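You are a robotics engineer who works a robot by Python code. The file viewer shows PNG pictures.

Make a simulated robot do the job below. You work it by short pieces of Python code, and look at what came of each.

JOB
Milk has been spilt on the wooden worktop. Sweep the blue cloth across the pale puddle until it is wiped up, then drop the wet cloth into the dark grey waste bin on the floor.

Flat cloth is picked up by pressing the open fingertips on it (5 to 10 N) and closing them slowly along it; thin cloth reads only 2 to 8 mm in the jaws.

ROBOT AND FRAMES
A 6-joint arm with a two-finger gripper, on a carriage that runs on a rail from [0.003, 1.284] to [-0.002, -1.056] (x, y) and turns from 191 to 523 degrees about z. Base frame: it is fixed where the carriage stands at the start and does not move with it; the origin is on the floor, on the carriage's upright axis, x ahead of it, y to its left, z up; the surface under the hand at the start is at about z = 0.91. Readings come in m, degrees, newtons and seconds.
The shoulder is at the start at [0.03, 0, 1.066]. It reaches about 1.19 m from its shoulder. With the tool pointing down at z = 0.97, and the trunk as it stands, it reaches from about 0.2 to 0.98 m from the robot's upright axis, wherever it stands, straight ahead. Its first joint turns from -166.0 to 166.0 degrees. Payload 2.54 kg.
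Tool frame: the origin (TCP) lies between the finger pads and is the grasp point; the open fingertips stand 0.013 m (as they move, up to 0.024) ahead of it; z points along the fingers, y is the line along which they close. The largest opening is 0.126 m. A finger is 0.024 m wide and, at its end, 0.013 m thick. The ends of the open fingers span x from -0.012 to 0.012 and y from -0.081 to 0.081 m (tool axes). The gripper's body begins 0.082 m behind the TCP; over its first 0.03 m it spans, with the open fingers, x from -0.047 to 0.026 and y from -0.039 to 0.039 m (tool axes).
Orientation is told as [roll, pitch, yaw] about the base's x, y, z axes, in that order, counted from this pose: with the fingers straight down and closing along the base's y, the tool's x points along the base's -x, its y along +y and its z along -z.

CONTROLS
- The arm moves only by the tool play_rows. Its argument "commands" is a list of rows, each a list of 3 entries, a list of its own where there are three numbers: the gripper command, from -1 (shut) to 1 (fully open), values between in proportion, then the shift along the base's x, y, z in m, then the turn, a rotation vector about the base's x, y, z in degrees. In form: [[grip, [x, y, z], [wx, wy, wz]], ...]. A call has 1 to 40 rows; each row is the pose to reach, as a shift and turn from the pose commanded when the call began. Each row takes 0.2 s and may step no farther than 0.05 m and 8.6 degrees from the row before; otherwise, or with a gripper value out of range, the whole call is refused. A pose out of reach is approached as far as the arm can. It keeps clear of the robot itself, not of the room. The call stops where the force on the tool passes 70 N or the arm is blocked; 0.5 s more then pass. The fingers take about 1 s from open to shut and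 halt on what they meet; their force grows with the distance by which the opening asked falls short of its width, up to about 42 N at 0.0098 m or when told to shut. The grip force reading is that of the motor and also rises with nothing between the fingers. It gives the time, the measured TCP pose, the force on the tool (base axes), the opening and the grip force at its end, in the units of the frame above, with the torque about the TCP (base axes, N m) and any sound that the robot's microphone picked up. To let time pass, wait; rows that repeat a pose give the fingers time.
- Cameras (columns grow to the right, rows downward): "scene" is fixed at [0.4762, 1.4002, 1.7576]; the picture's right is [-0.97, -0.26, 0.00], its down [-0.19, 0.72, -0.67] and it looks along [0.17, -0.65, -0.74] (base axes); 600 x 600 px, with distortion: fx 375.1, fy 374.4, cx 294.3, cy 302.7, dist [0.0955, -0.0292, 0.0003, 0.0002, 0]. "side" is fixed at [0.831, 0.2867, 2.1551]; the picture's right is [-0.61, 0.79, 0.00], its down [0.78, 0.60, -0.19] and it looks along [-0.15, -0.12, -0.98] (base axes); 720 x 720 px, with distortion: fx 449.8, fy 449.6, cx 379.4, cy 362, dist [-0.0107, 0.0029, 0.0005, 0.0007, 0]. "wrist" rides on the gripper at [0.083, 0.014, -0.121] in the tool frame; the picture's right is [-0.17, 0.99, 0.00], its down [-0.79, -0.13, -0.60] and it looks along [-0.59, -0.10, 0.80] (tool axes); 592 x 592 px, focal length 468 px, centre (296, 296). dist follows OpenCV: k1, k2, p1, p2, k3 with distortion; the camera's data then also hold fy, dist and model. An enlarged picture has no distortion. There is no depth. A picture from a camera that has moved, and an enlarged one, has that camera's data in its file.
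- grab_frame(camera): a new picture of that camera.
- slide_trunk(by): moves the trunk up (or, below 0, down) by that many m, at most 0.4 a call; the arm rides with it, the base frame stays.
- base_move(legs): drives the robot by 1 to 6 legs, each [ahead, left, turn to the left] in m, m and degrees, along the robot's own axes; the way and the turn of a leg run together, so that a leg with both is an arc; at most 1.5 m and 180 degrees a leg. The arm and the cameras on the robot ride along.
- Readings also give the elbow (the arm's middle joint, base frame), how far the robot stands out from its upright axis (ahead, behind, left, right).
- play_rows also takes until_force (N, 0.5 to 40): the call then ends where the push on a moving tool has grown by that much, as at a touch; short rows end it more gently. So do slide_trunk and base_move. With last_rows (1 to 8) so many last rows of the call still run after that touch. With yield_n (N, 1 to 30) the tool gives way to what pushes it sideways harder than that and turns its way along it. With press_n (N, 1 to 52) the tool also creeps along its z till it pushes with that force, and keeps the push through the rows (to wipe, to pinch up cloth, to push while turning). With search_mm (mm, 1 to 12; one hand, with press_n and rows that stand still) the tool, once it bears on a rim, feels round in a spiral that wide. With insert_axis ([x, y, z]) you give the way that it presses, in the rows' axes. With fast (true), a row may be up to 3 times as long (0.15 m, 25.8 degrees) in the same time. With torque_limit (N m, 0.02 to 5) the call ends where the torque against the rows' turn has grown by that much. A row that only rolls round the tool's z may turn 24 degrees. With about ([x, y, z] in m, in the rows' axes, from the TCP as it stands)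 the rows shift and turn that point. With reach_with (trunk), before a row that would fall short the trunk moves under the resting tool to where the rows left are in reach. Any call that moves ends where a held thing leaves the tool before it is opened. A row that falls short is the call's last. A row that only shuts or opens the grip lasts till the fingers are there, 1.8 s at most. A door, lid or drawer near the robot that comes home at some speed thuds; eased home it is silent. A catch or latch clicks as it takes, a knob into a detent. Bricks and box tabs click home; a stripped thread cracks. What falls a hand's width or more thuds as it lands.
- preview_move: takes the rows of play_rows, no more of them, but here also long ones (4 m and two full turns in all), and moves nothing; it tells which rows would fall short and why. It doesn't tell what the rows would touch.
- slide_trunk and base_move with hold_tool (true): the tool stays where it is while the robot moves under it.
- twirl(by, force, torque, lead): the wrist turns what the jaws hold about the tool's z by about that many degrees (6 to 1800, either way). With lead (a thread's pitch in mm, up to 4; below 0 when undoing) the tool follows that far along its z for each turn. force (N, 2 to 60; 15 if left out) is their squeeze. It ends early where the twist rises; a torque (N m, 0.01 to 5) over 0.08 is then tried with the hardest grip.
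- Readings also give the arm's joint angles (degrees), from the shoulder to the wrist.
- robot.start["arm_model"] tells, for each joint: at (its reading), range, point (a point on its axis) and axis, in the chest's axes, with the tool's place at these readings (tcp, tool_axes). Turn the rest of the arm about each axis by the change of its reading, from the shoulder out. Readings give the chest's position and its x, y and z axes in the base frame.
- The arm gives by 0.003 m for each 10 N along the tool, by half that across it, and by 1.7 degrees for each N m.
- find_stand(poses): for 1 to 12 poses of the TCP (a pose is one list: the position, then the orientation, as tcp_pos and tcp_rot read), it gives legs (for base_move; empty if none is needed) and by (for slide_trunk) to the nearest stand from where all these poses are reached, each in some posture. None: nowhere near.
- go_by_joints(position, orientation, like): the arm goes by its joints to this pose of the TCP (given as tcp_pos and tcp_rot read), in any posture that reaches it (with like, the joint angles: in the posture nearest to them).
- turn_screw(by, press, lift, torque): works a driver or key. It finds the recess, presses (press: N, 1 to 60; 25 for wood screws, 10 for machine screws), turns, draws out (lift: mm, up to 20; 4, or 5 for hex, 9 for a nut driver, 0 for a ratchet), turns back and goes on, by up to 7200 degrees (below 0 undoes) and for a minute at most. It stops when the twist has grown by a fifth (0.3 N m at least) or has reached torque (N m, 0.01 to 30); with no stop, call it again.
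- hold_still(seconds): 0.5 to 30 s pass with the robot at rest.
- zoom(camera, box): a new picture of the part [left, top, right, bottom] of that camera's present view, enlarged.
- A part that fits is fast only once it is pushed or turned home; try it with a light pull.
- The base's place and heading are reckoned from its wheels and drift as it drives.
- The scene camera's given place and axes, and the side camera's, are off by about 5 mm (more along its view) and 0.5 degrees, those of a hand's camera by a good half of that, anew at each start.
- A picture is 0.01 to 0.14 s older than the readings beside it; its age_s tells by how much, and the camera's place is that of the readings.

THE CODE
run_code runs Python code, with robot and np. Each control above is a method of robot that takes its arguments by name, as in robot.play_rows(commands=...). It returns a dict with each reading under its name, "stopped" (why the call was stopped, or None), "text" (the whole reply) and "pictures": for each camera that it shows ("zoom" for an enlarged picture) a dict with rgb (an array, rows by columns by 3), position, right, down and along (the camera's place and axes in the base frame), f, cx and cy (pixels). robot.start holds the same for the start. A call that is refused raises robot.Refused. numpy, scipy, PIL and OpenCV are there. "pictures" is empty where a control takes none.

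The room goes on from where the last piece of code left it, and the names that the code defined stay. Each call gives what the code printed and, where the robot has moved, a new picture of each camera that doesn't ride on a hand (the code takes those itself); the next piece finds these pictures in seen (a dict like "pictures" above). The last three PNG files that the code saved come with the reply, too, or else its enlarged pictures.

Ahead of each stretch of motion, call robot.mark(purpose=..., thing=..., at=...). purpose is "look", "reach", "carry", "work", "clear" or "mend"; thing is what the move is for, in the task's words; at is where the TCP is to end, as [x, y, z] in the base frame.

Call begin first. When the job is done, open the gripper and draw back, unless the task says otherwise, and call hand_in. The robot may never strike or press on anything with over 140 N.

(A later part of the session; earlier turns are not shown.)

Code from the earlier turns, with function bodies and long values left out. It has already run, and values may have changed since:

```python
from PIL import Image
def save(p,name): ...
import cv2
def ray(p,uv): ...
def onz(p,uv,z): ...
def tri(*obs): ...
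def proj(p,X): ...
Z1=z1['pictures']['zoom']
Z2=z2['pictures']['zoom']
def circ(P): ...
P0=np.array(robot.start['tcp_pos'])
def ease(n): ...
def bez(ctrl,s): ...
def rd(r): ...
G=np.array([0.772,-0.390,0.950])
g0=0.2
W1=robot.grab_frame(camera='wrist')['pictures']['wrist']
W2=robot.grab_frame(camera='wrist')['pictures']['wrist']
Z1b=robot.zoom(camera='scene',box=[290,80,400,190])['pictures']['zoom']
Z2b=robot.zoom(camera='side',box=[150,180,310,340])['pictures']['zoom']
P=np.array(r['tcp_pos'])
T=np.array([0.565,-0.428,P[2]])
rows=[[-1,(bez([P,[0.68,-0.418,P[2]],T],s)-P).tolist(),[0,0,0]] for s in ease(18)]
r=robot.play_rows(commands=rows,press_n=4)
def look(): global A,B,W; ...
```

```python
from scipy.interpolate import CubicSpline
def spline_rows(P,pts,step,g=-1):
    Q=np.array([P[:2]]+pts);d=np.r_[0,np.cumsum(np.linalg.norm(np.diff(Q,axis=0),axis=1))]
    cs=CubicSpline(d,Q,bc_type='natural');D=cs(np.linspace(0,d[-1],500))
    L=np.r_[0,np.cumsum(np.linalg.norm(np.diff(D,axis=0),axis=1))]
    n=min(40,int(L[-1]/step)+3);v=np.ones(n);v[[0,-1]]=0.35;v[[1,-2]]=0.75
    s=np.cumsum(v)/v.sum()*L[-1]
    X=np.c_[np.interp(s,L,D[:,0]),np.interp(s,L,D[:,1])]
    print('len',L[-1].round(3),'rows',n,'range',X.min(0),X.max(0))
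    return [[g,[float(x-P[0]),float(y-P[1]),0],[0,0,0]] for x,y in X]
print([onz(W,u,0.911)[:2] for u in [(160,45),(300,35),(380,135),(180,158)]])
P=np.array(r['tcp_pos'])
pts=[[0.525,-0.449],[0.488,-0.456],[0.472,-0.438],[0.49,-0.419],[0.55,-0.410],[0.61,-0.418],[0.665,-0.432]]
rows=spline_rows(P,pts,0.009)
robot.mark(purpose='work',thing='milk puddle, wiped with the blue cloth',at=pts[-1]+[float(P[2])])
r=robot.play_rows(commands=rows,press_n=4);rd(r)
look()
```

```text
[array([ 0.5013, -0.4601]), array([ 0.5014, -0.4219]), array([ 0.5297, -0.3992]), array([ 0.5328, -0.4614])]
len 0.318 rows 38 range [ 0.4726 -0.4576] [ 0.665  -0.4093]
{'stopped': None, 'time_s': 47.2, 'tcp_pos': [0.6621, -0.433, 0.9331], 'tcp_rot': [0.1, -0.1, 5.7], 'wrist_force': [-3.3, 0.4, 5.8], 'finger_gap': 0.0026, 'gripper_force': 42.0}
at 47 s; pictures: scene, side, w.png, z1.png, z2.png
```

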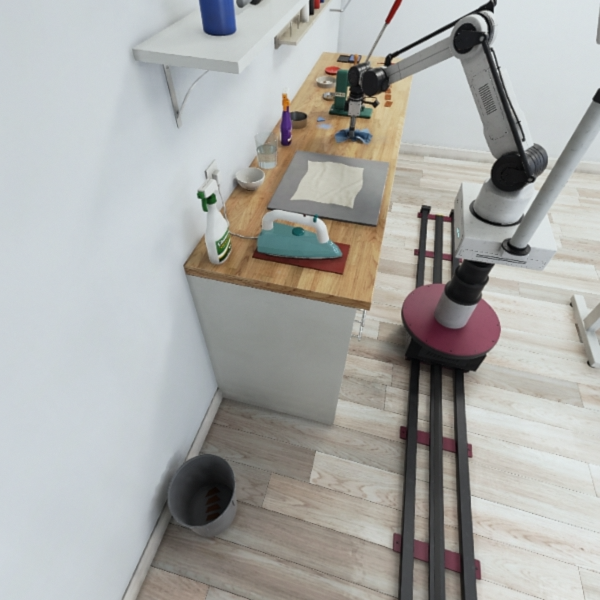

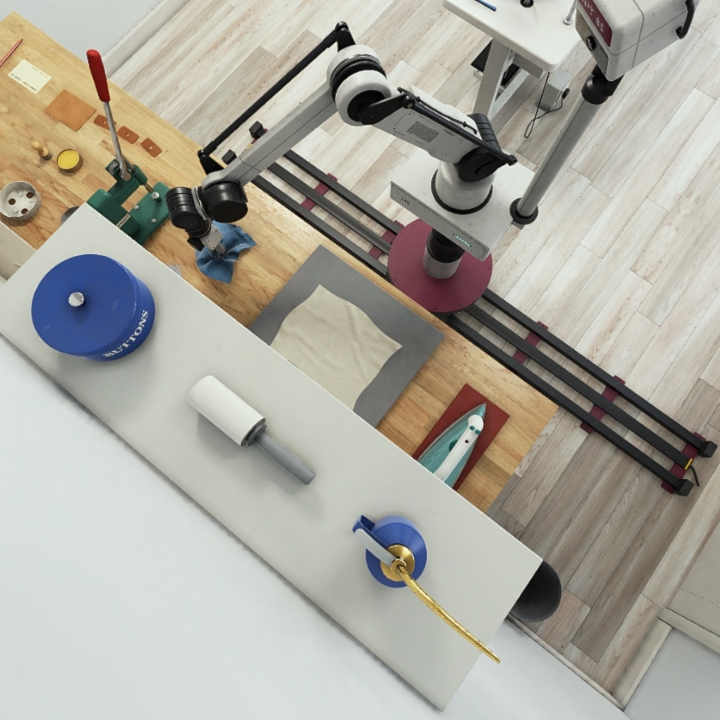

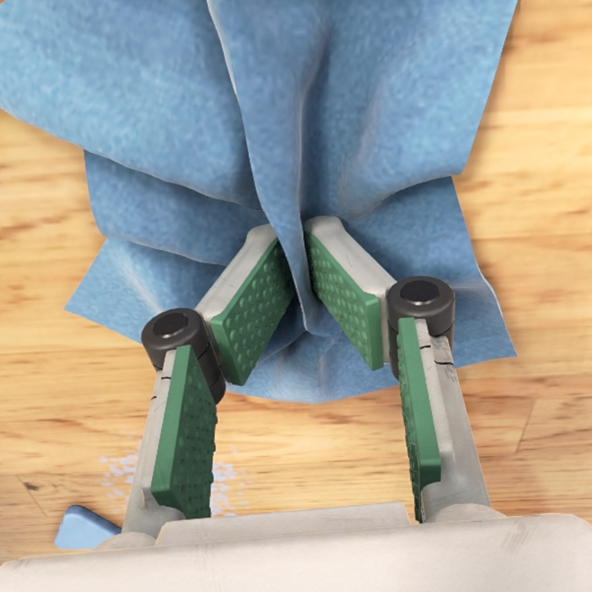

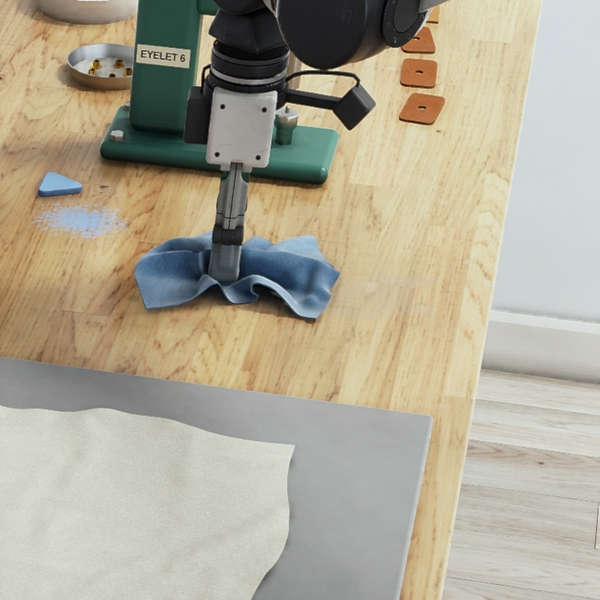

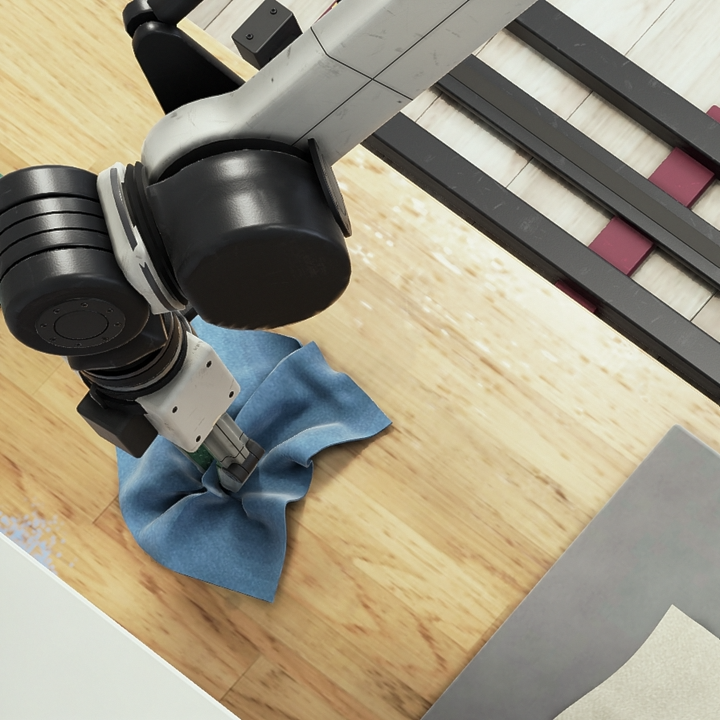

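```python
def avg(cam,box,n=4):
    ps=[robot.zoom(camera=cam,box=box)['pictures']['zoom'] for _ in range(n)]
    p=dict(ps[0]);p['rgb']=np.mean([q['rgb'] for q in ps],axis=0);return p
def cmp():
    a=avg('scene',[260,70,420,230]);b=avg('side',[150,180,310,340])
    out=[]
    for new,old,(x0,y0,x1,y1) in ((a,Z1,(250,170,550,340)),(b,Z2,(130,40,660,340))):
        n=cv2.GaussianBlur(new['rgb'].astype(float),(0,0),1.2);o=cv2.GaussianBlur(old['rgb'].astype(float),(0,0),1.2)
        d=(n[...,2]/n[...,0].clip(1)-o[...,2]/o[...,0].clip(1))[y0:y1,x0:x1];d-=np.median(d)
        D=np.repeat((128+d*800).clip(0,255)[...,None],3,2)
        out.append(np.hstack([cv2.resize(new['rgb'][y0:y1,x0:x1].astype('uint8'),(600,340),interpolation=cv2.INTER_CUBIC),cv2.resize(D.astype('uint8'),(600,340))]))
    Image.fromarray(np.vstack(out)).save('cmp.png')
cmp()
C=avg('scene',[350,115,410,165]);save(C,'c.png')
```

```text
at 47 s; pictures: cmp.png, c.png
```

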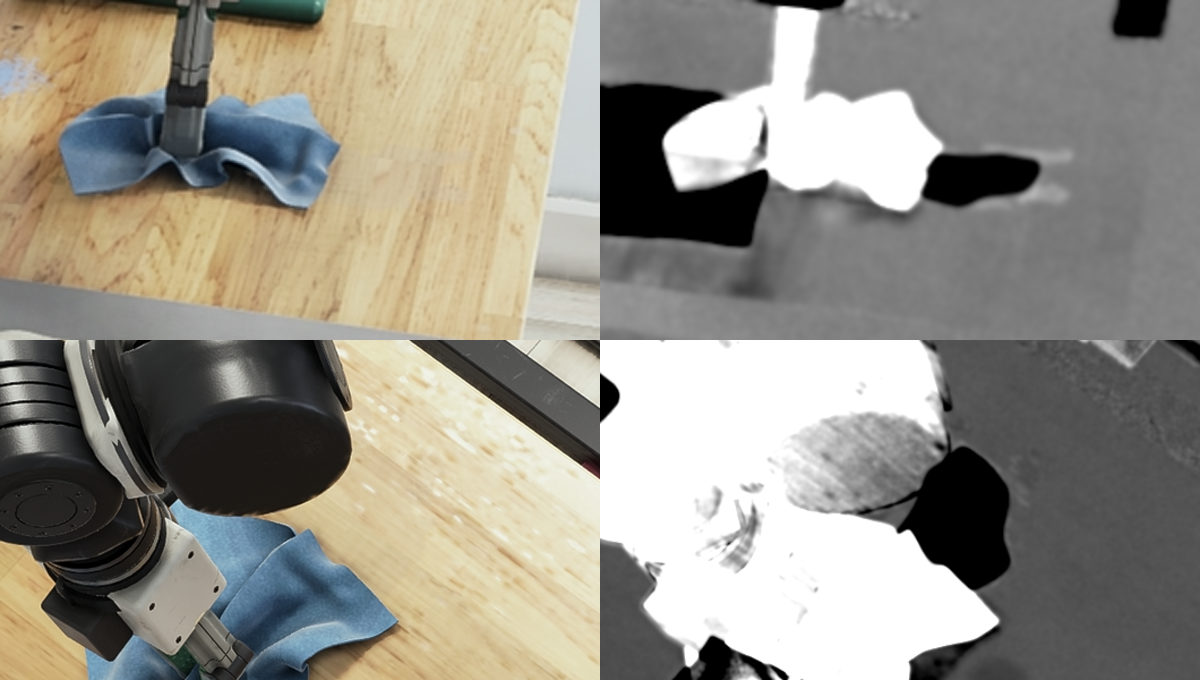

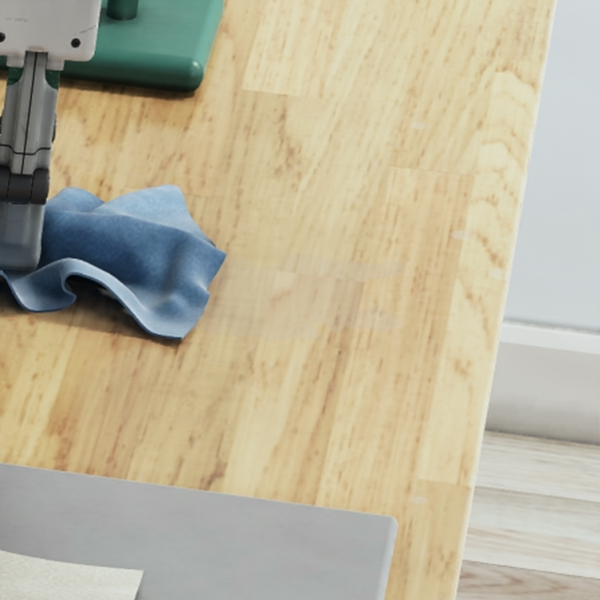

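```python
off=np.array([-0.021,0.028,0])
print([(onz(C,u,0.911)+off)[:2] for u in [(403,268),(290,262),(400,320),(335,320),(230,335),(230,270)]])
C_prev=C
P=np.array(r['tcp_pos'])
pts=[[0.60,-0.412],[0.54,-0.403],[0.485,-0.408],[0.460,-0.437],[0.485,-0.465],[0.55,-0.460],[0.62,-0.438],[0.70,-0.415]]
rows=spline_rows(P,pts,0.009)
robot.mark(purpose='work',thing='milk puddle, wiped with the blue cloth',at=pts[-1]+[float(P[2])])
r=robot.play_rows(commands=rows,press_n=5);rd(r)
cmp()
C=avg('scene',[350,115,410,165]);save(C,'c.png')
W=robot.grab_frame(camera='wrist')['pictures']['wrist'];save(W,'w.png')
```

```text
[array([ 0.4811, -0.4797]), array([ 0.5353, -0.4719]), array([ 0.4772, -0.4238]), array([ 0.5073, -0.4157]), array([ 0.5541, -0.3872]), array([ 0.5627, -0.4557])]
len 0.485 rows 40 range [ 0.4608 -0.4694] [ 0.7    -0.4014]
{'stopped': None, 'time_s': 55.8, 'tcp_pos': [0.7011, -0.4152, 0.9332], 'tcp_rot': [0.0, -0.1, 5.7], 'wrist_force': [-1.8, -0.6, 5.7], 'finger_gap': 0.0026, 'gripper_force': 41.6}
at 56 s; pictures: scene, side, cmp.png, c.png, w.png
```

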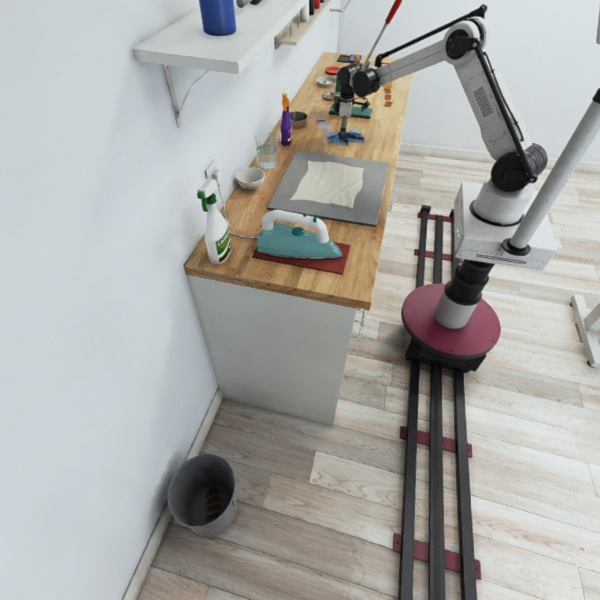

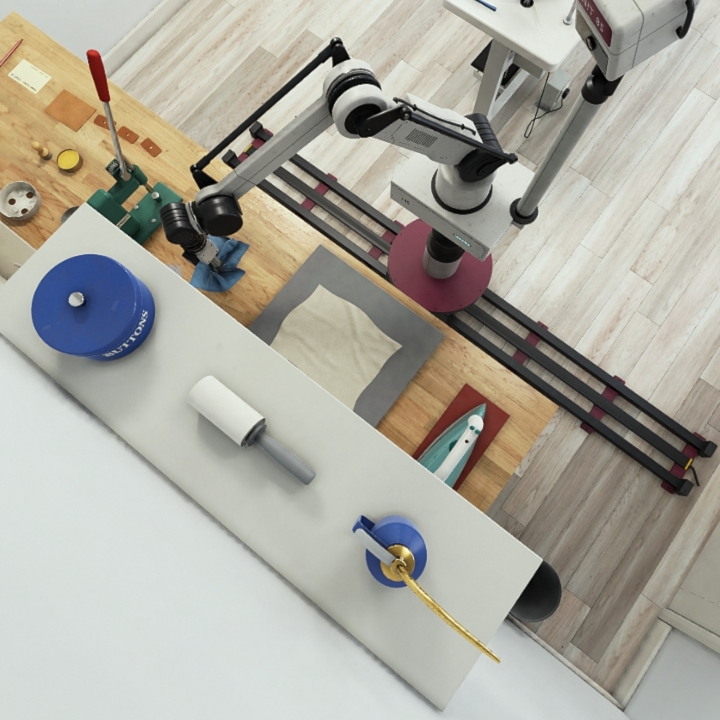

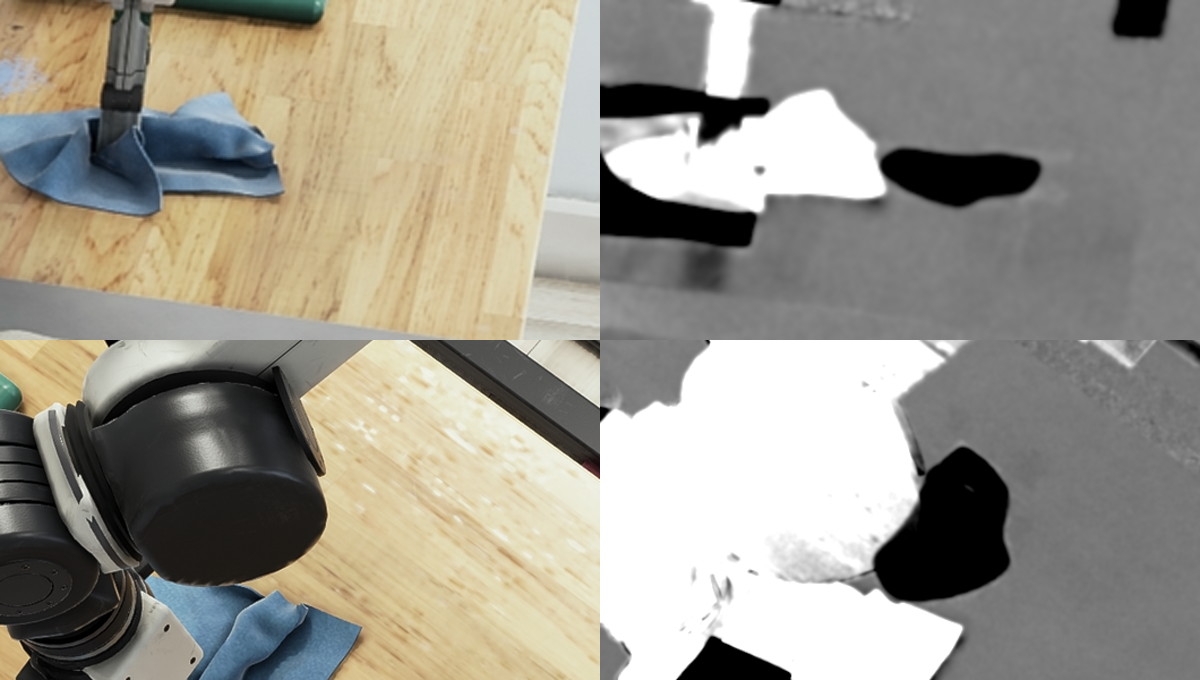

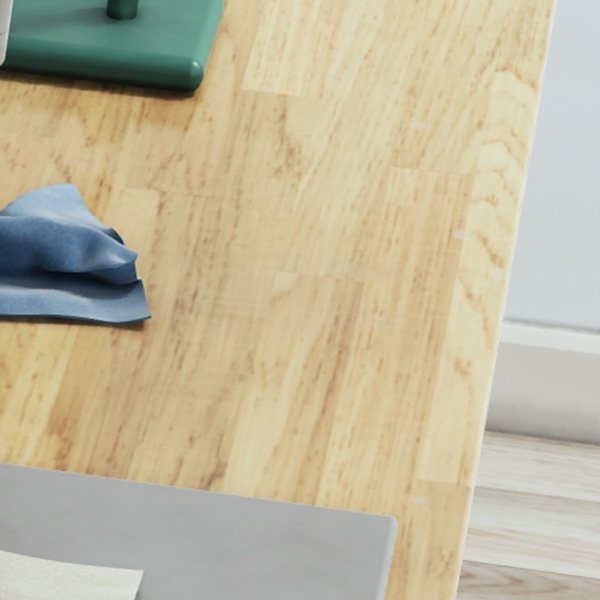

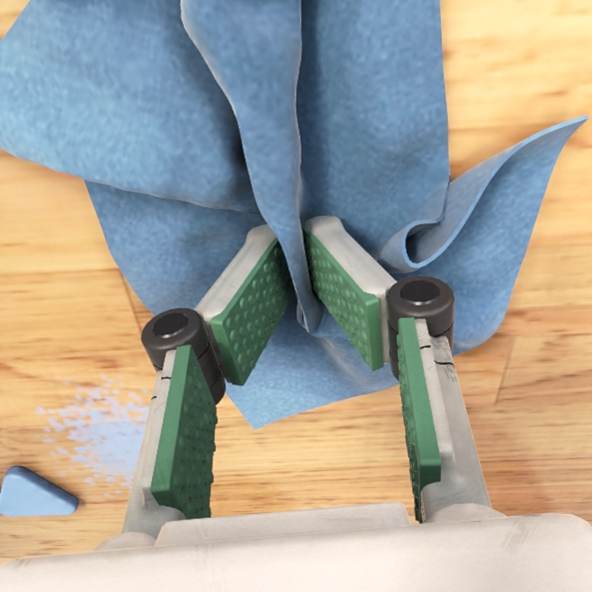

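```python
def top(p,o=off,xs=(0.70,0.42),ys=(-0.56,-0.30),res=0.0005):
    X,Y=np.meshgrid(np.arange(xs[0],xs[1],-res),np.arange(ys[0],ys[1],res))
    Q=np.stack([X,Y,np.full_like(X,0.911)],-1)-o-p['position']
    z=Q@p['along'];u=p['cx']+p['f']*(Q@p['right'])/z;v=p['cy']+p['f']*(Q@p['down'])/z
    return cv2.remap(p['rgb'].astype('float32'),u.astype('float32'),v.astype('float32'),cv2.INTER_LINEAR)
def br(im,s=4):
    im=cv2.GaussianBlur(im,(0,0),s);return im[...,2]/im[...,0].clip(1)
t0,t1,t2=top(Z1),top(C_prev),top(C)
def g(d): return np.repeat((128+(d-np.median(d[:,300:500]))*1200).clip(0,255)[...,None],3,2)
Image.fromarray(np.vstack([np.hstack([t0,t1,t2]),np.hstack([g(br(t1)-br(t0)),g(br(t2)-br(t0)),g(br(t1)-br(t2))])]).astype('uint8')).save('cmp.png')
for t in (t1,t2):
    d=br(t)-br(t0);print((d[100:340:12,415:432].mean(1)-np.median(d[:,415:432])).round(3))
print(br(t0)[260,300],br(t1)[260,300],br(t2)[260,300],br(t2)[400,300])
```

```text
[ 0.003  0.003  0.002  0.006  0.027  0.047  0.051  0.031  0.001 -0.
 -0.003 -0.005  0.003  0.029  0.039  0.041  0.047  0.008 -0.003 -0.   ]
[ 0.001  0.001  0.002  0.005  0.013  0.02   0.02   0.015  0.002  0.002
 -0.    -0.004  0.     0.006  0.008  0.011  0.017  0.    -0.005 -0.002]
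1.0053936 0.7614713 0.7313213 0.68566626
at 56 s; pictures: cmp.png
```

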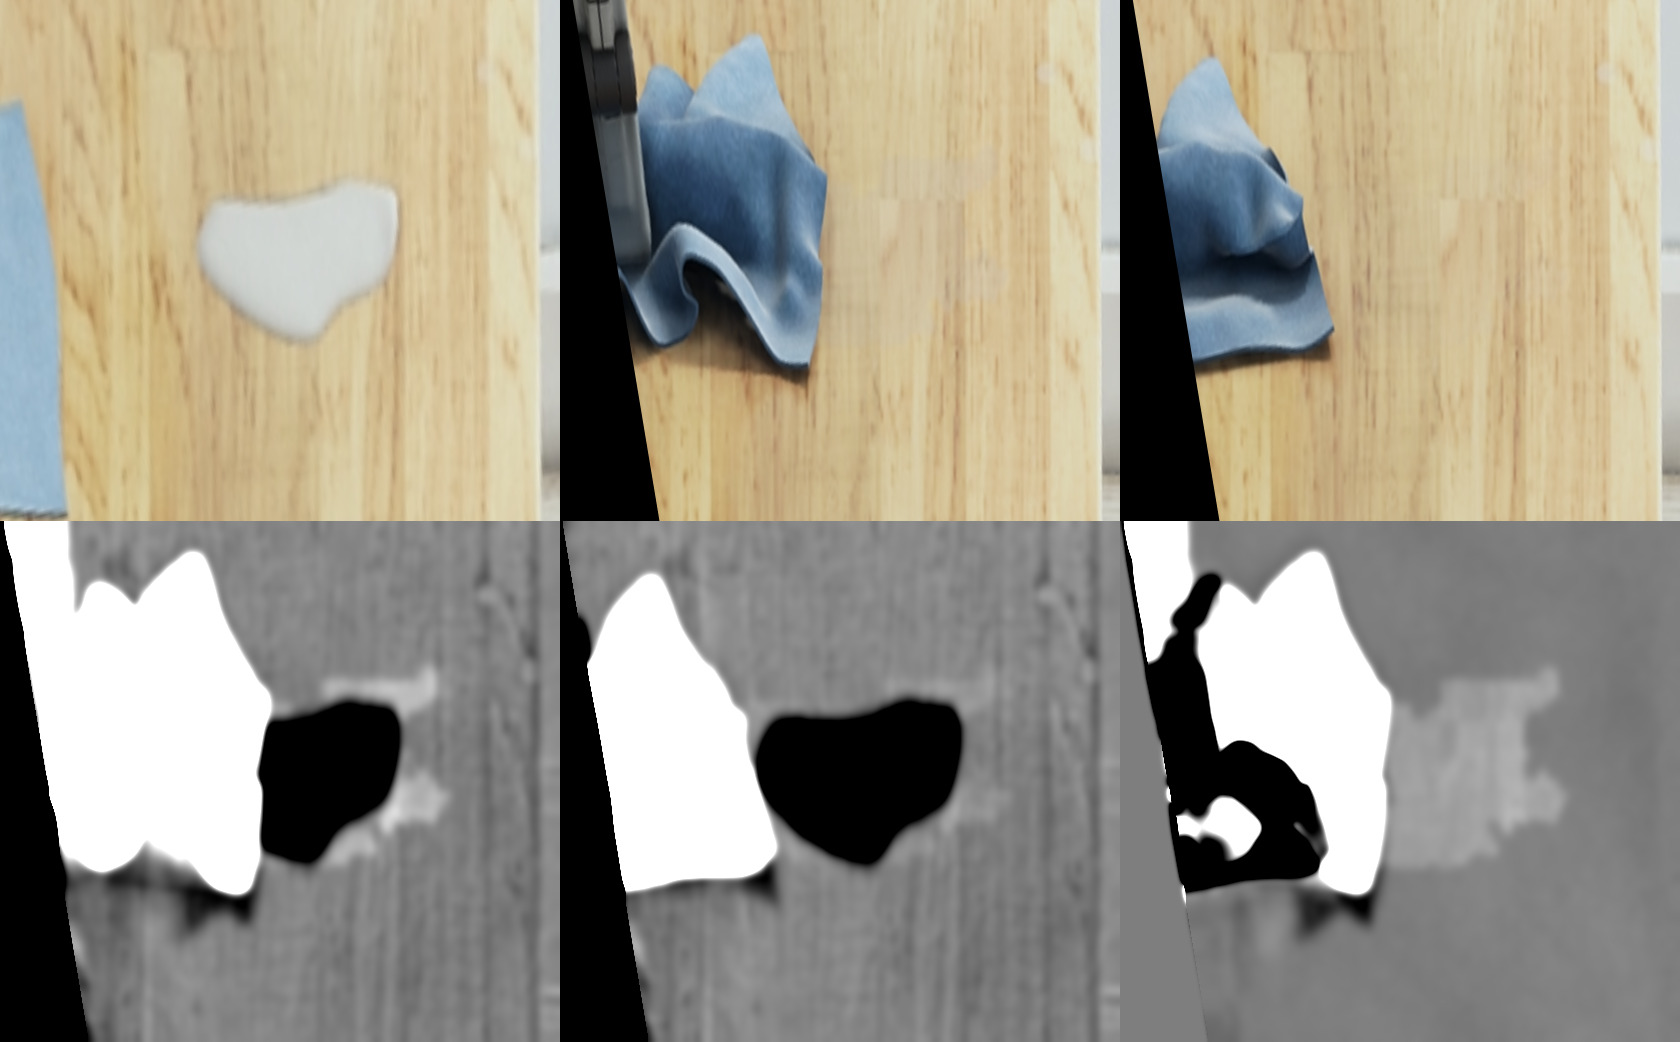

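```python
P=np.array(r['tcp_pos'])
pts=[[0.60,-0.428],[0.475,-0.442]]
rows=spline_rows(P,pts,0.015)
robot.mark(purpose='work',thing='milk puddle, wiped with the blue cloth',at=pts[-1]+[float(P[2])])
r=robot.play_rows(commands=rows,press_n=4);rd(r)
P=np.array(r['tcp_pos']);T=np.array([0.45,-0.20,1.19])
rows=[[-1,(bez([P,[0.46,-0.44,1.17],T],s)-P).tolist(),[0,0,float(-5.7*s)]] for s in ease(15)]
print(np.linalg.norm(np.diff([[0,0,0]]+[q[1] for q in rows],axis=0),axis=1).max(),robot.preview_move(commands=rows)['text'])
robot.mark(purpose='carry',thing='wet blue cloth',at=T.tolist())
r=robot.play_rows(commands=rows);print(r['text'])
cmp()
C3=avg('scene',[310,70,430,190]);save(C3,'c.png')
W=robot.grab_frame(camera='wrist')['pictures']['wrist'];save(W,'w.png')
```

```text
len 0.228 rows 18 range [ 0.475 -0.442] [ 0.6962 -0.4158]
{'stopped': None, 'time_s': 60.0, 'tcp_pos': [0.4761, -0.4431, 0.9339], 'tcp_rot': [0.0, -0.3, 5.7], 'wrist_force': [1.6, -0.6, 4.7], 'finger_gap': 0.0026, 'gripper_force': 41.8}
0.035391288506918014 every row is in reach
time_s: 63.4
tcp_pos: [0.4509, -0.1976, 1.1896]
tcp_rot: [0.1, -0.2, -0.1]
wrist_force: [0.2, -0.4, 0.4]
ft_torque: [0.02, 0.0, 0.03]
finger_gap: 0.0026
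gripper_force: 41.8
joint angles: [25.3, -5.1, 0.0, 102.1, 0.1, 89.8, -25.3]
elbow: [-0.0078, 0.0174, 1.5124]
joints allow a turn about the tool's z of: [190.0, -140.0]
trunk travel left (down, up): [-0.287, 0.203]
robot x, y, heading: [-0.002, -0.0019, 0.2]
stands out: [0.5, 0.237, 1.515, 1.286]
chest position: [-0.0003, -0.0002, 1.0668]
chest axes: [[1.0, 0.0, -0.0001], [0.0, 1.0, 0.0], [0.0001, 0.0, 1.0]]
at 65 s; pictures: scene, side, cmp.png, c.png, w.png
```

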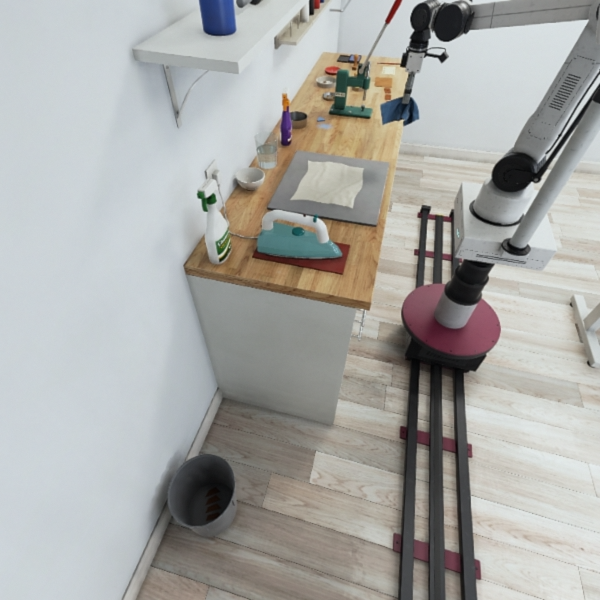

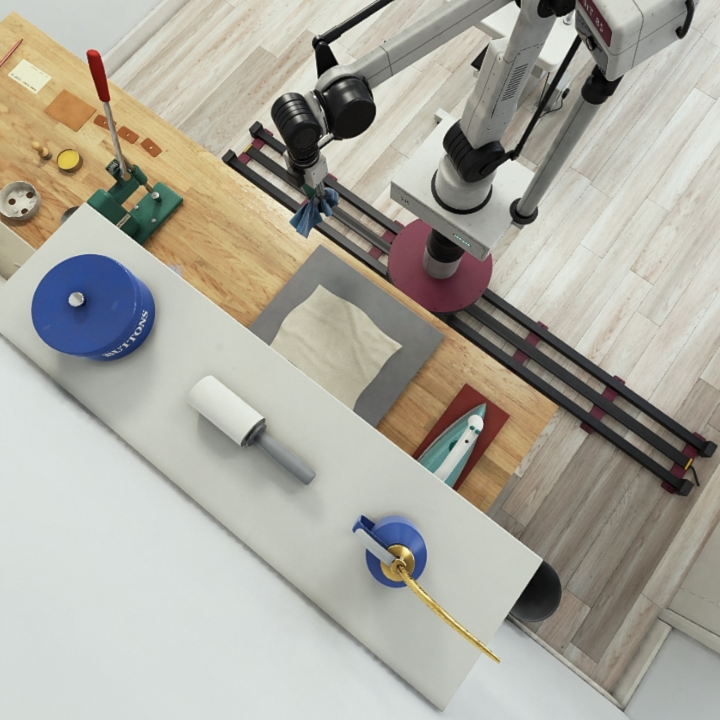

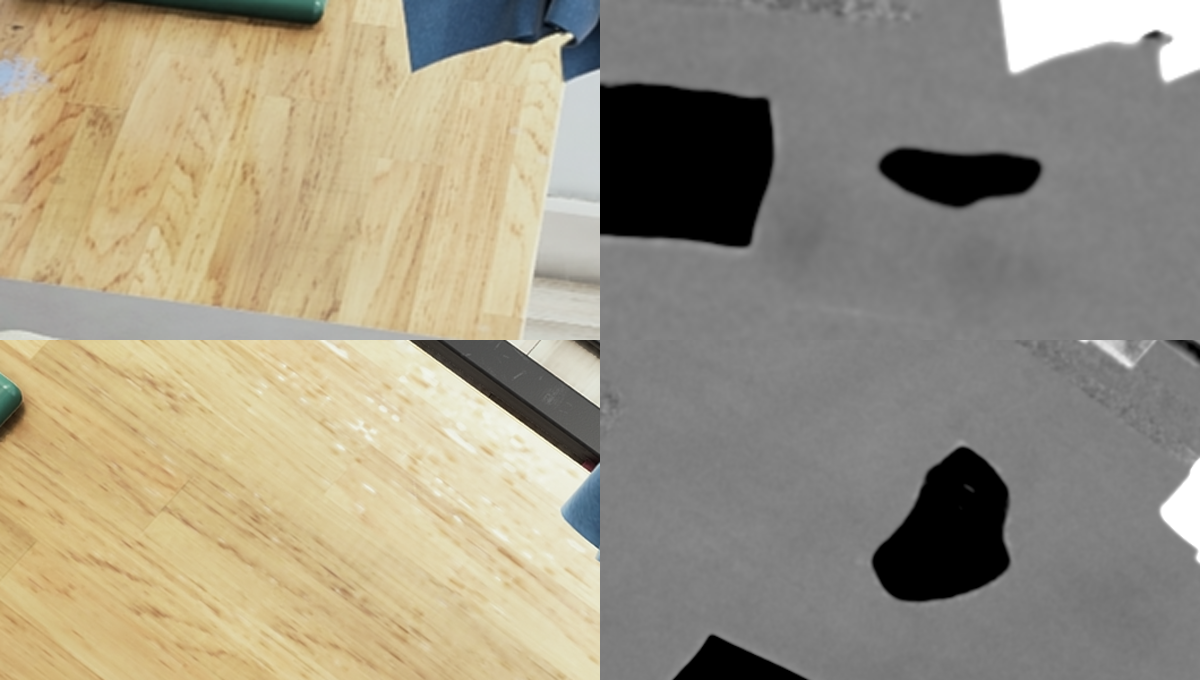

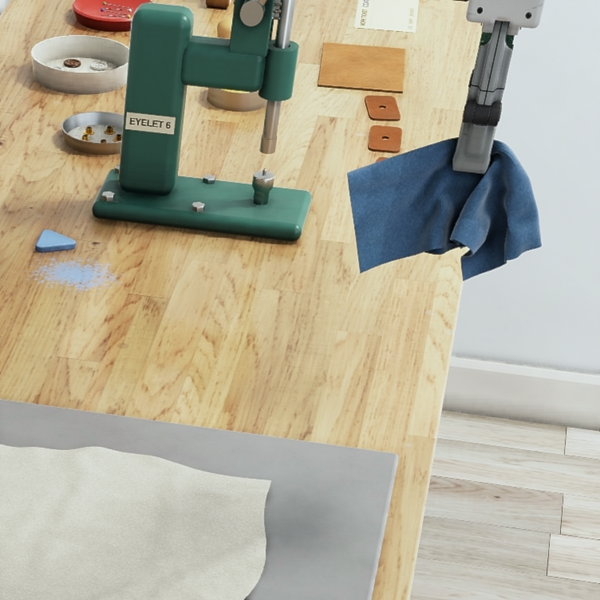

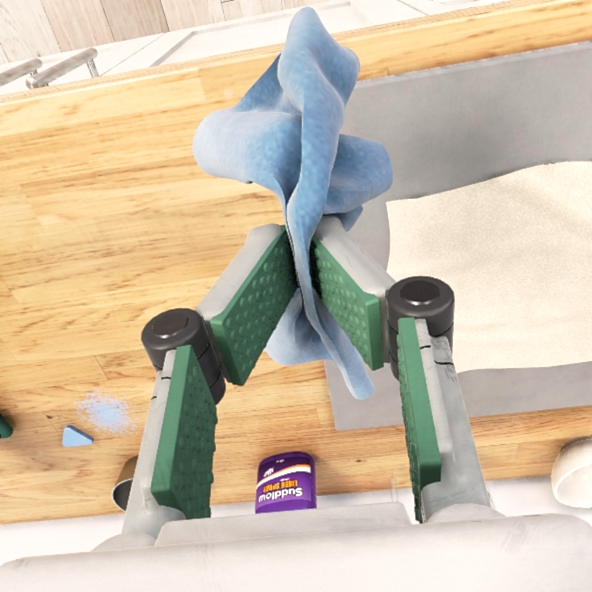

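```python
print(robot.find_stand(poses=[[0.875,1.072,0.40,0,0,0]])['text'])
robot.mark(purpose='carry',thing='wet blue cloth',at=[0.453,0.84,1.19])
r=robot.base_move(legs=[[0.0023,1.04,0]]);print(r['text'])
W=robot.grab_frame(camera='wrist')['pictures']['wrist'];save(W,'w.png')
for z in (0.34,0.37,0.40): print(z,robot.find_stand(poses=[[0.875,1.072,z,0,0,0]])['text'])
```

```text
legs: [[0.0021, 0.9729, 0.0]]
by: -0.2
time_s: 70.1
tcp_pos: [0.448, 0.825, 1.1891]
tcp_rot: [0.0, -0.2, -1.5]
wrist_force: [-0.5, -0.3, 0.2]
ft_torque: [0.02, 0.01, 0.03]
finger_gap: 0.0026
gripper_force: 42.1
joint angles: [25.3, -5.1, 0.0, 102.2, 0.1, 89.8, -25.3]
elbow: [-0.0029, 1.0507, 1.5132]
trunk travel left (down, up): [-0.287, 0.203]
robot x, y, heading: [0.0034, 1.0359, -1.5]
stands out: [0.5, 0.238, 0.482, 2.323]
chest position: [0.0016, 1.0346, 1.0665]
chest axes: [[0.9997, -0.026, -0.0002], [0.026, 0.9997, 0.0], [0.0002, 0.0, 1.0]]
0.34 legs: None
by: None
0.37 legs: None
by: None
0.4 legs: []
by: -0.2
at 71 s; pictures: scene, side, w.png
```

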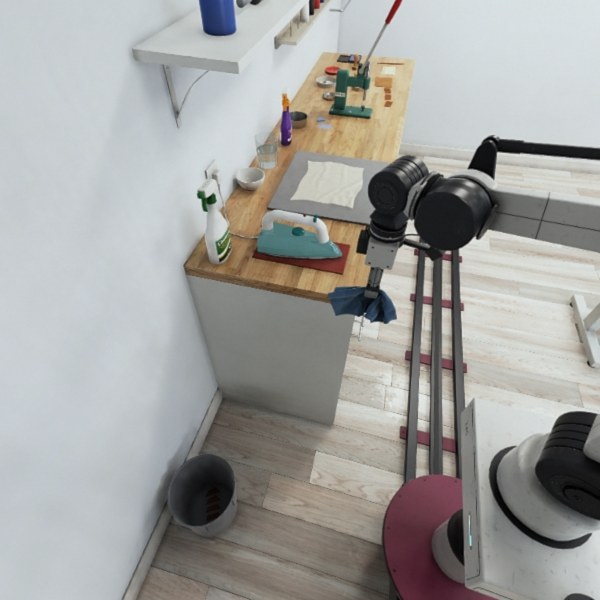

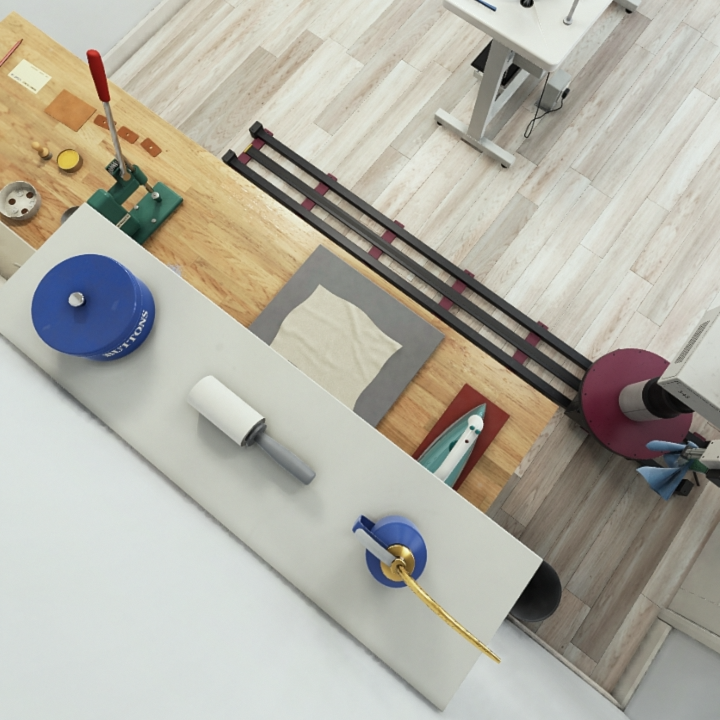

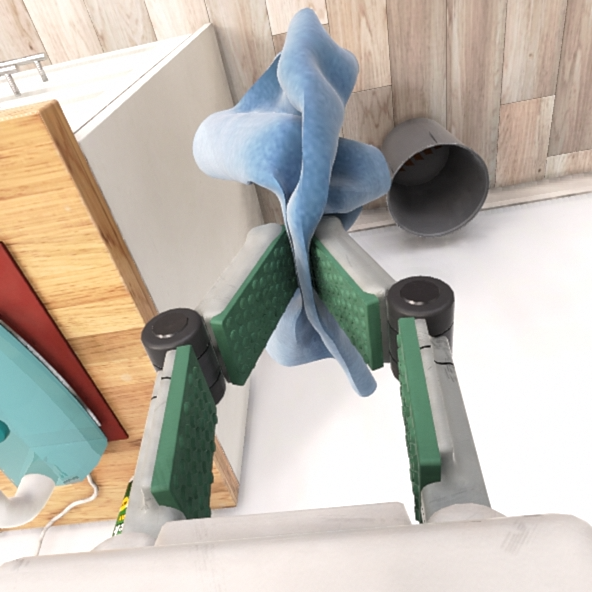

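```python
rw=[(445,143),(472,150),(488,172),(486,198),(467,222),(435,236),(405,231),(388,208),(392,178),(415,153)]
for z in (0.26,0.28,0.30): print(z,circ([onz(W,u,z) for u in rw]))
print('worktop corner',onz(W,(41,106),0.911))
P=np.array(r['tcp_pos'])
robot.mark(purpose='carry',thing='wet blue cloth',at=(P+[0,0,-0.27]).tolist())
r=robot.slide_trunk(by=-0.27);print(r['text'])
P=np.array(r['tcp_pos'])
for z in (0.33,0.36,0.39,0.42):
    T=np.array([0.875,1.072,z])
    rows=[[-1,(bez([P,[0.875,1.072,0.76],T],s)-P).tolist(),[0,0,0]] for s in ease(26)]
    print(z,np.linalg.norm(np.diff([[0,0,0]]+[q[1] for q in rows],axis=0),axis=1).max(),robot.preview_move(commands=rows)['text'])
Wb=robot.grab_frame(camera='wrist')['pictures']['wrist'];save(Wb,'w.png')
```

```text
0.26 (array([0.899 , 1.0827]), np.float64(0.1204), np.float64(0.0009))
0.28 (array([0.8888, 1.078 ]), np.float64(0.1181), np.float64(0.0009))
0.3 (array([0.8786, 1.0734]), np.float64(0.1158), np.float64(0.0009))
worktop corner [0.4274 0.615  0.911 ]
time_s: 74.9
tcp_pos: [0.4471, 0.8252, 0.9197]
tcp_rot: [0.0, -0.3, -1.5]
wrist_force: [-0.3, -0.4, -1.1]
ft_torque: [-0.04, 0.02, 0.04]
finger_gap: 0.0026
gripper_force: 41.5
joint angles: [25.3, -5.1, 0.0, 102.1, 0.1, 89.8, -25.3]
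elbow: [-0.0013, 1.0516, 1.2387]
trunk travel left (down, up): [-0.017, 0.473]
robot x, y, heading: [0.0035, 1.0362, -1.5]
stands out: [0.5, 0.238, 0.482, 2.323]
chest position: [0.0025, 1.0351, 0.7975]
chest axes: [[0.9997, -0.026, 0.0], [0.026, 0.9997, 0.0], [0.0, 0.0, 1.0]]
0.33 0.04530248252302716 every row is in reach
0.36 0.044562864461987095 every row is in reach
0.39 0.04389383578198327 every row is in reach
0.42 0.04337157378252304 every row is in reach
at 75 s; pictures: scene, side, w.png
```

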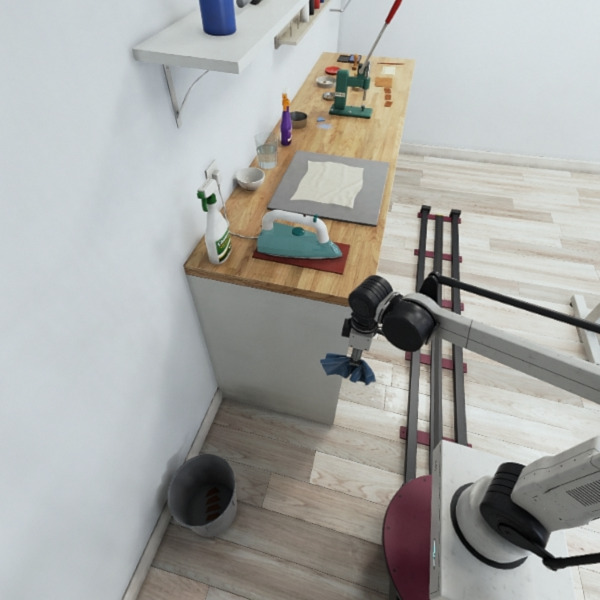

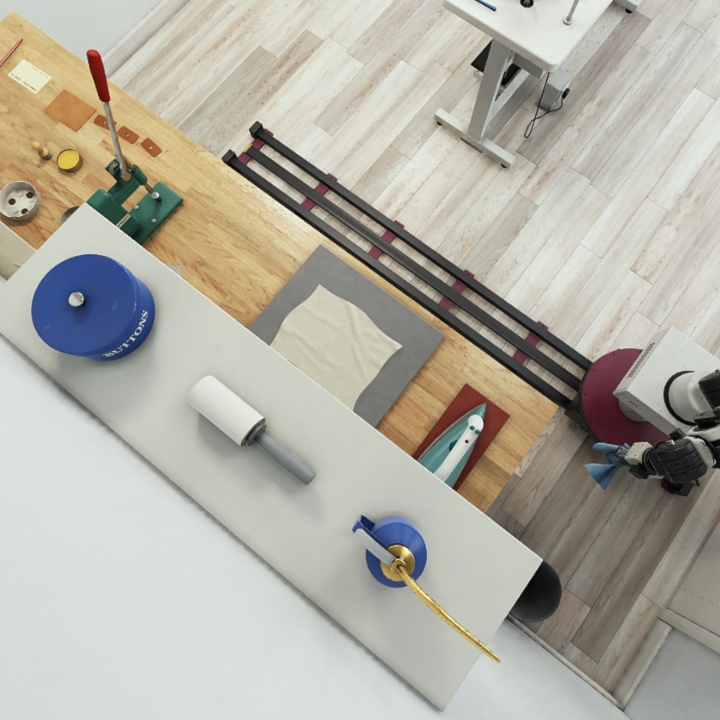

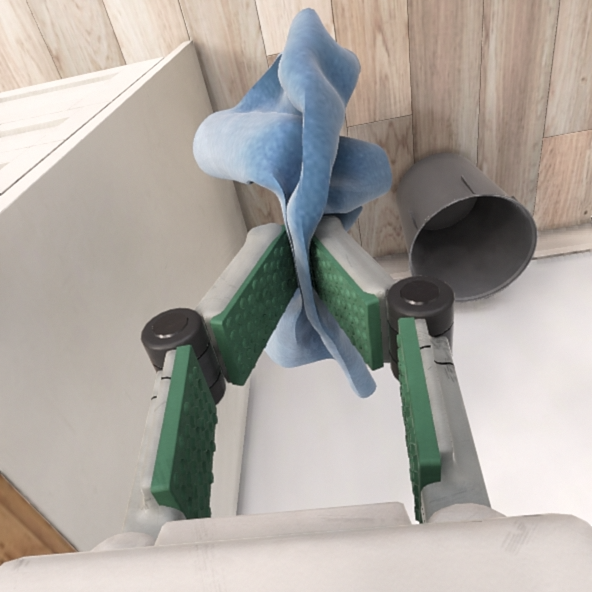

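```python
print(circ([onz(Wb,u,0.28) for u in [(480,194),(515,200),(535,225),(532,257),(510,286),(475,301),(410,255),(420,226),(447,203)]]))
T=np.array([0.868,1.078,0.335])
rows=[[-1,(bez([P,[T[0],T[1],0.74],T],s)-P).tolist(),[0,0,0]] for s in ease(26)]
robot.mark(purpose='carry',thing='wet blue cloth into the waste bin',at=T.tolist())
r=robot.play_rows(commands=rows);print(r['text'])
def lookbin():
    global W,A,B
    W=robot.grab_frame(camera='wrist')['pictures']['wrist'];save(W,'w.png')
    A=robot.zoom(camera='scene',box=[140,430,270,560])['pictures']['zoom'];save(A,'z1.png')
    B=robot.zoom(camera='side',box=[470,520,600,650])['pictures']['zoom'];save(B,'z2.png')
lookbin()
```

```text
(array([0.8898, 1.0788]), np.float64(0.1203), np.float64(0.002))
time_s: 80.6
tcp_pos: [0.8685, 1.0783, 0.3344]
tcp_rot: [0.0, -0.3, -1.6]
wrist_force: [-0.2, -0.7, -0.2]
ft_torque: [-0.01, -0.03, 0.0]
finger_gap: 0.0026
gripper_force: 41.9
joint angles: [-4.4, 81.8, 0.0, 134.7, -0.1, 89.7, 4.5]
elbow: [0.476, 1.0562, 0.8605]
joints allow a turn about the tool's z of: [160.0, -170.0]
trunk travel left (down, up): [-0.017, 0.473]
robot x, y, heading: [0.0035, 1.0362, -1.5]
stands out: [0.911, 0.237, 0.482, 2.323]
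chest position: [0.0025, 1.0351, 0.7974]
chest axes: [[0.9997, -0.026, 0.0], [0.026, 0.9997, 0.0], [0.0, 0.0, 1.0]]
at 81 s; pictures: scene, side, w.png, z1.png, z2.png
```

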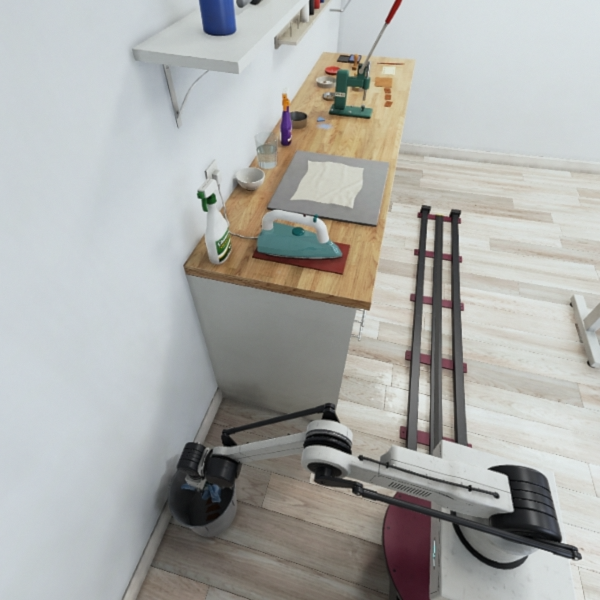

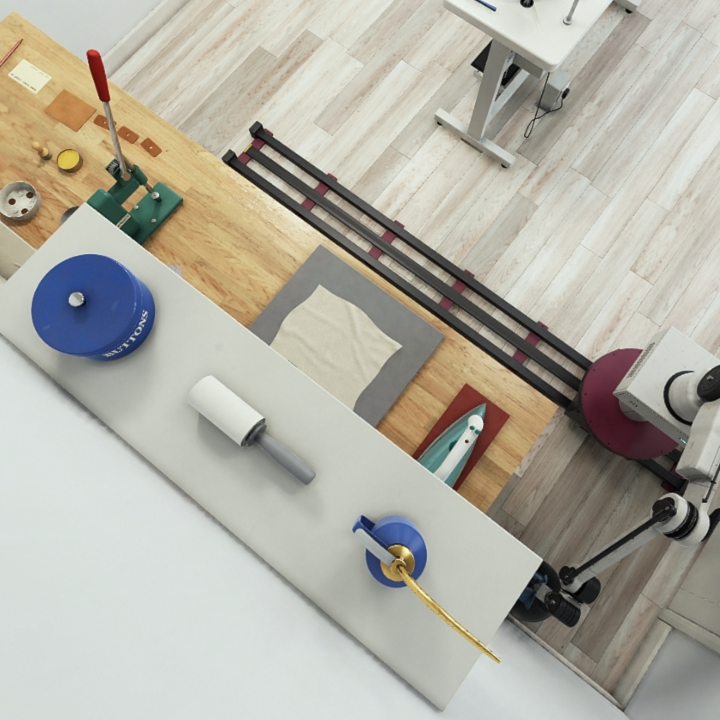

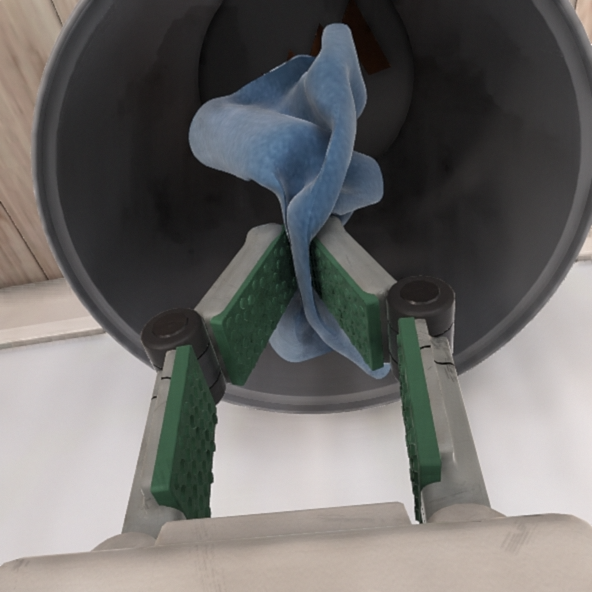

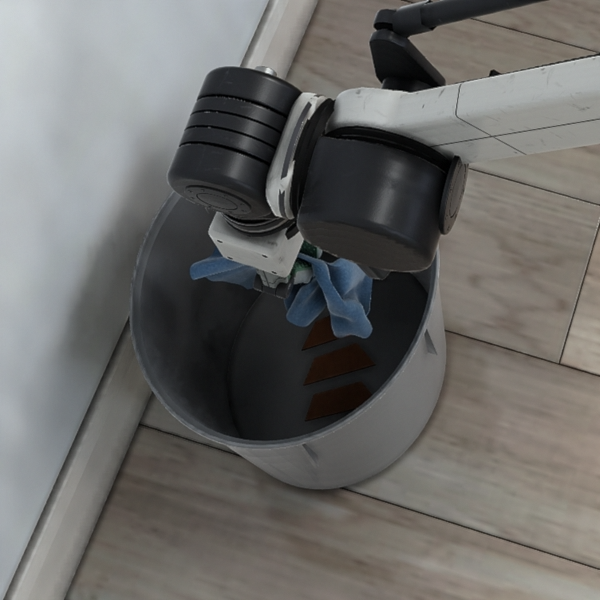

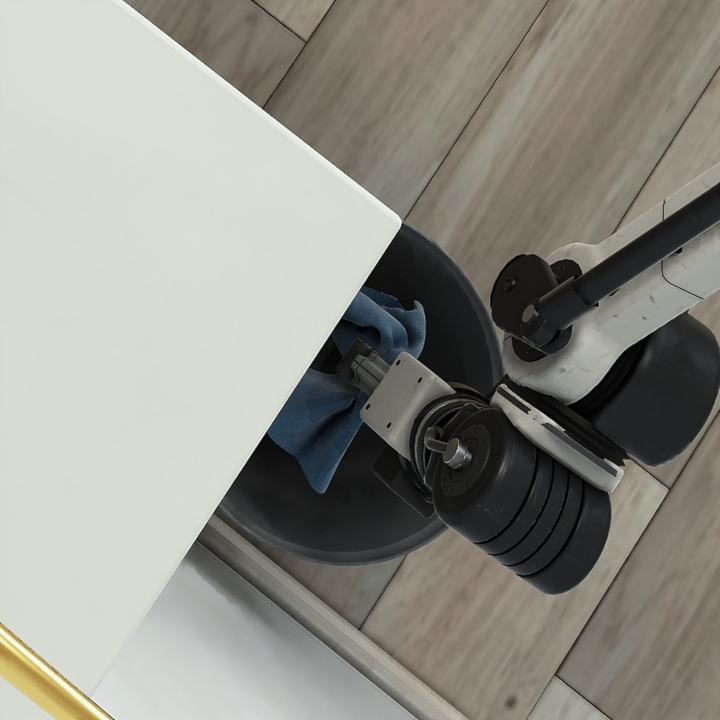

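```python
robot.mark(purpose='clear',thing='wet blue cloth',at=list(r['tcp_pos']))
r=robot.play_rows(commands=[[1,[0,0,0],[0,0,0]]]);print(r['text'])
lookbin()
```

```text
time_s: 82.8
tcp_pos: [0.8685, 1.0782, 0.3342]
tcp_rot: [0.0, -0.3, -1.6]
wrist_force: [-0.6, 0.4, 0.4]
mean force: [0.02, 0.32, -0.14]
ft_torque: [0.01, 0.01, 0.02]
finger_gap: 0.1244
gripper_force: 0.1
joint angles: [-4.4, 81.8, 0.0, 134.8, -0.1, 89.7, 4.5]
elbow: [0.476, 1.0562, 0.8605]
joints allow a turn about the tool's z of: [160.0, -170.0]
trunk travel left (down, up): [-0.017, 0.473]
robot x, y, heading: [0.0035, 1.0362, -1.5]
stands out: [0.911, 0.238, 0.482, 2.323]
chest position: [0.0025, 1.0351, 0.7974]
chest axes: [[0.9997, -0.026, 0.0], [0.026, 0.9997, 0.0], [0.0, 0.0, 1.0]]
at 83 s; pictures: scene, side, w.png, z1.png, z2.png
```

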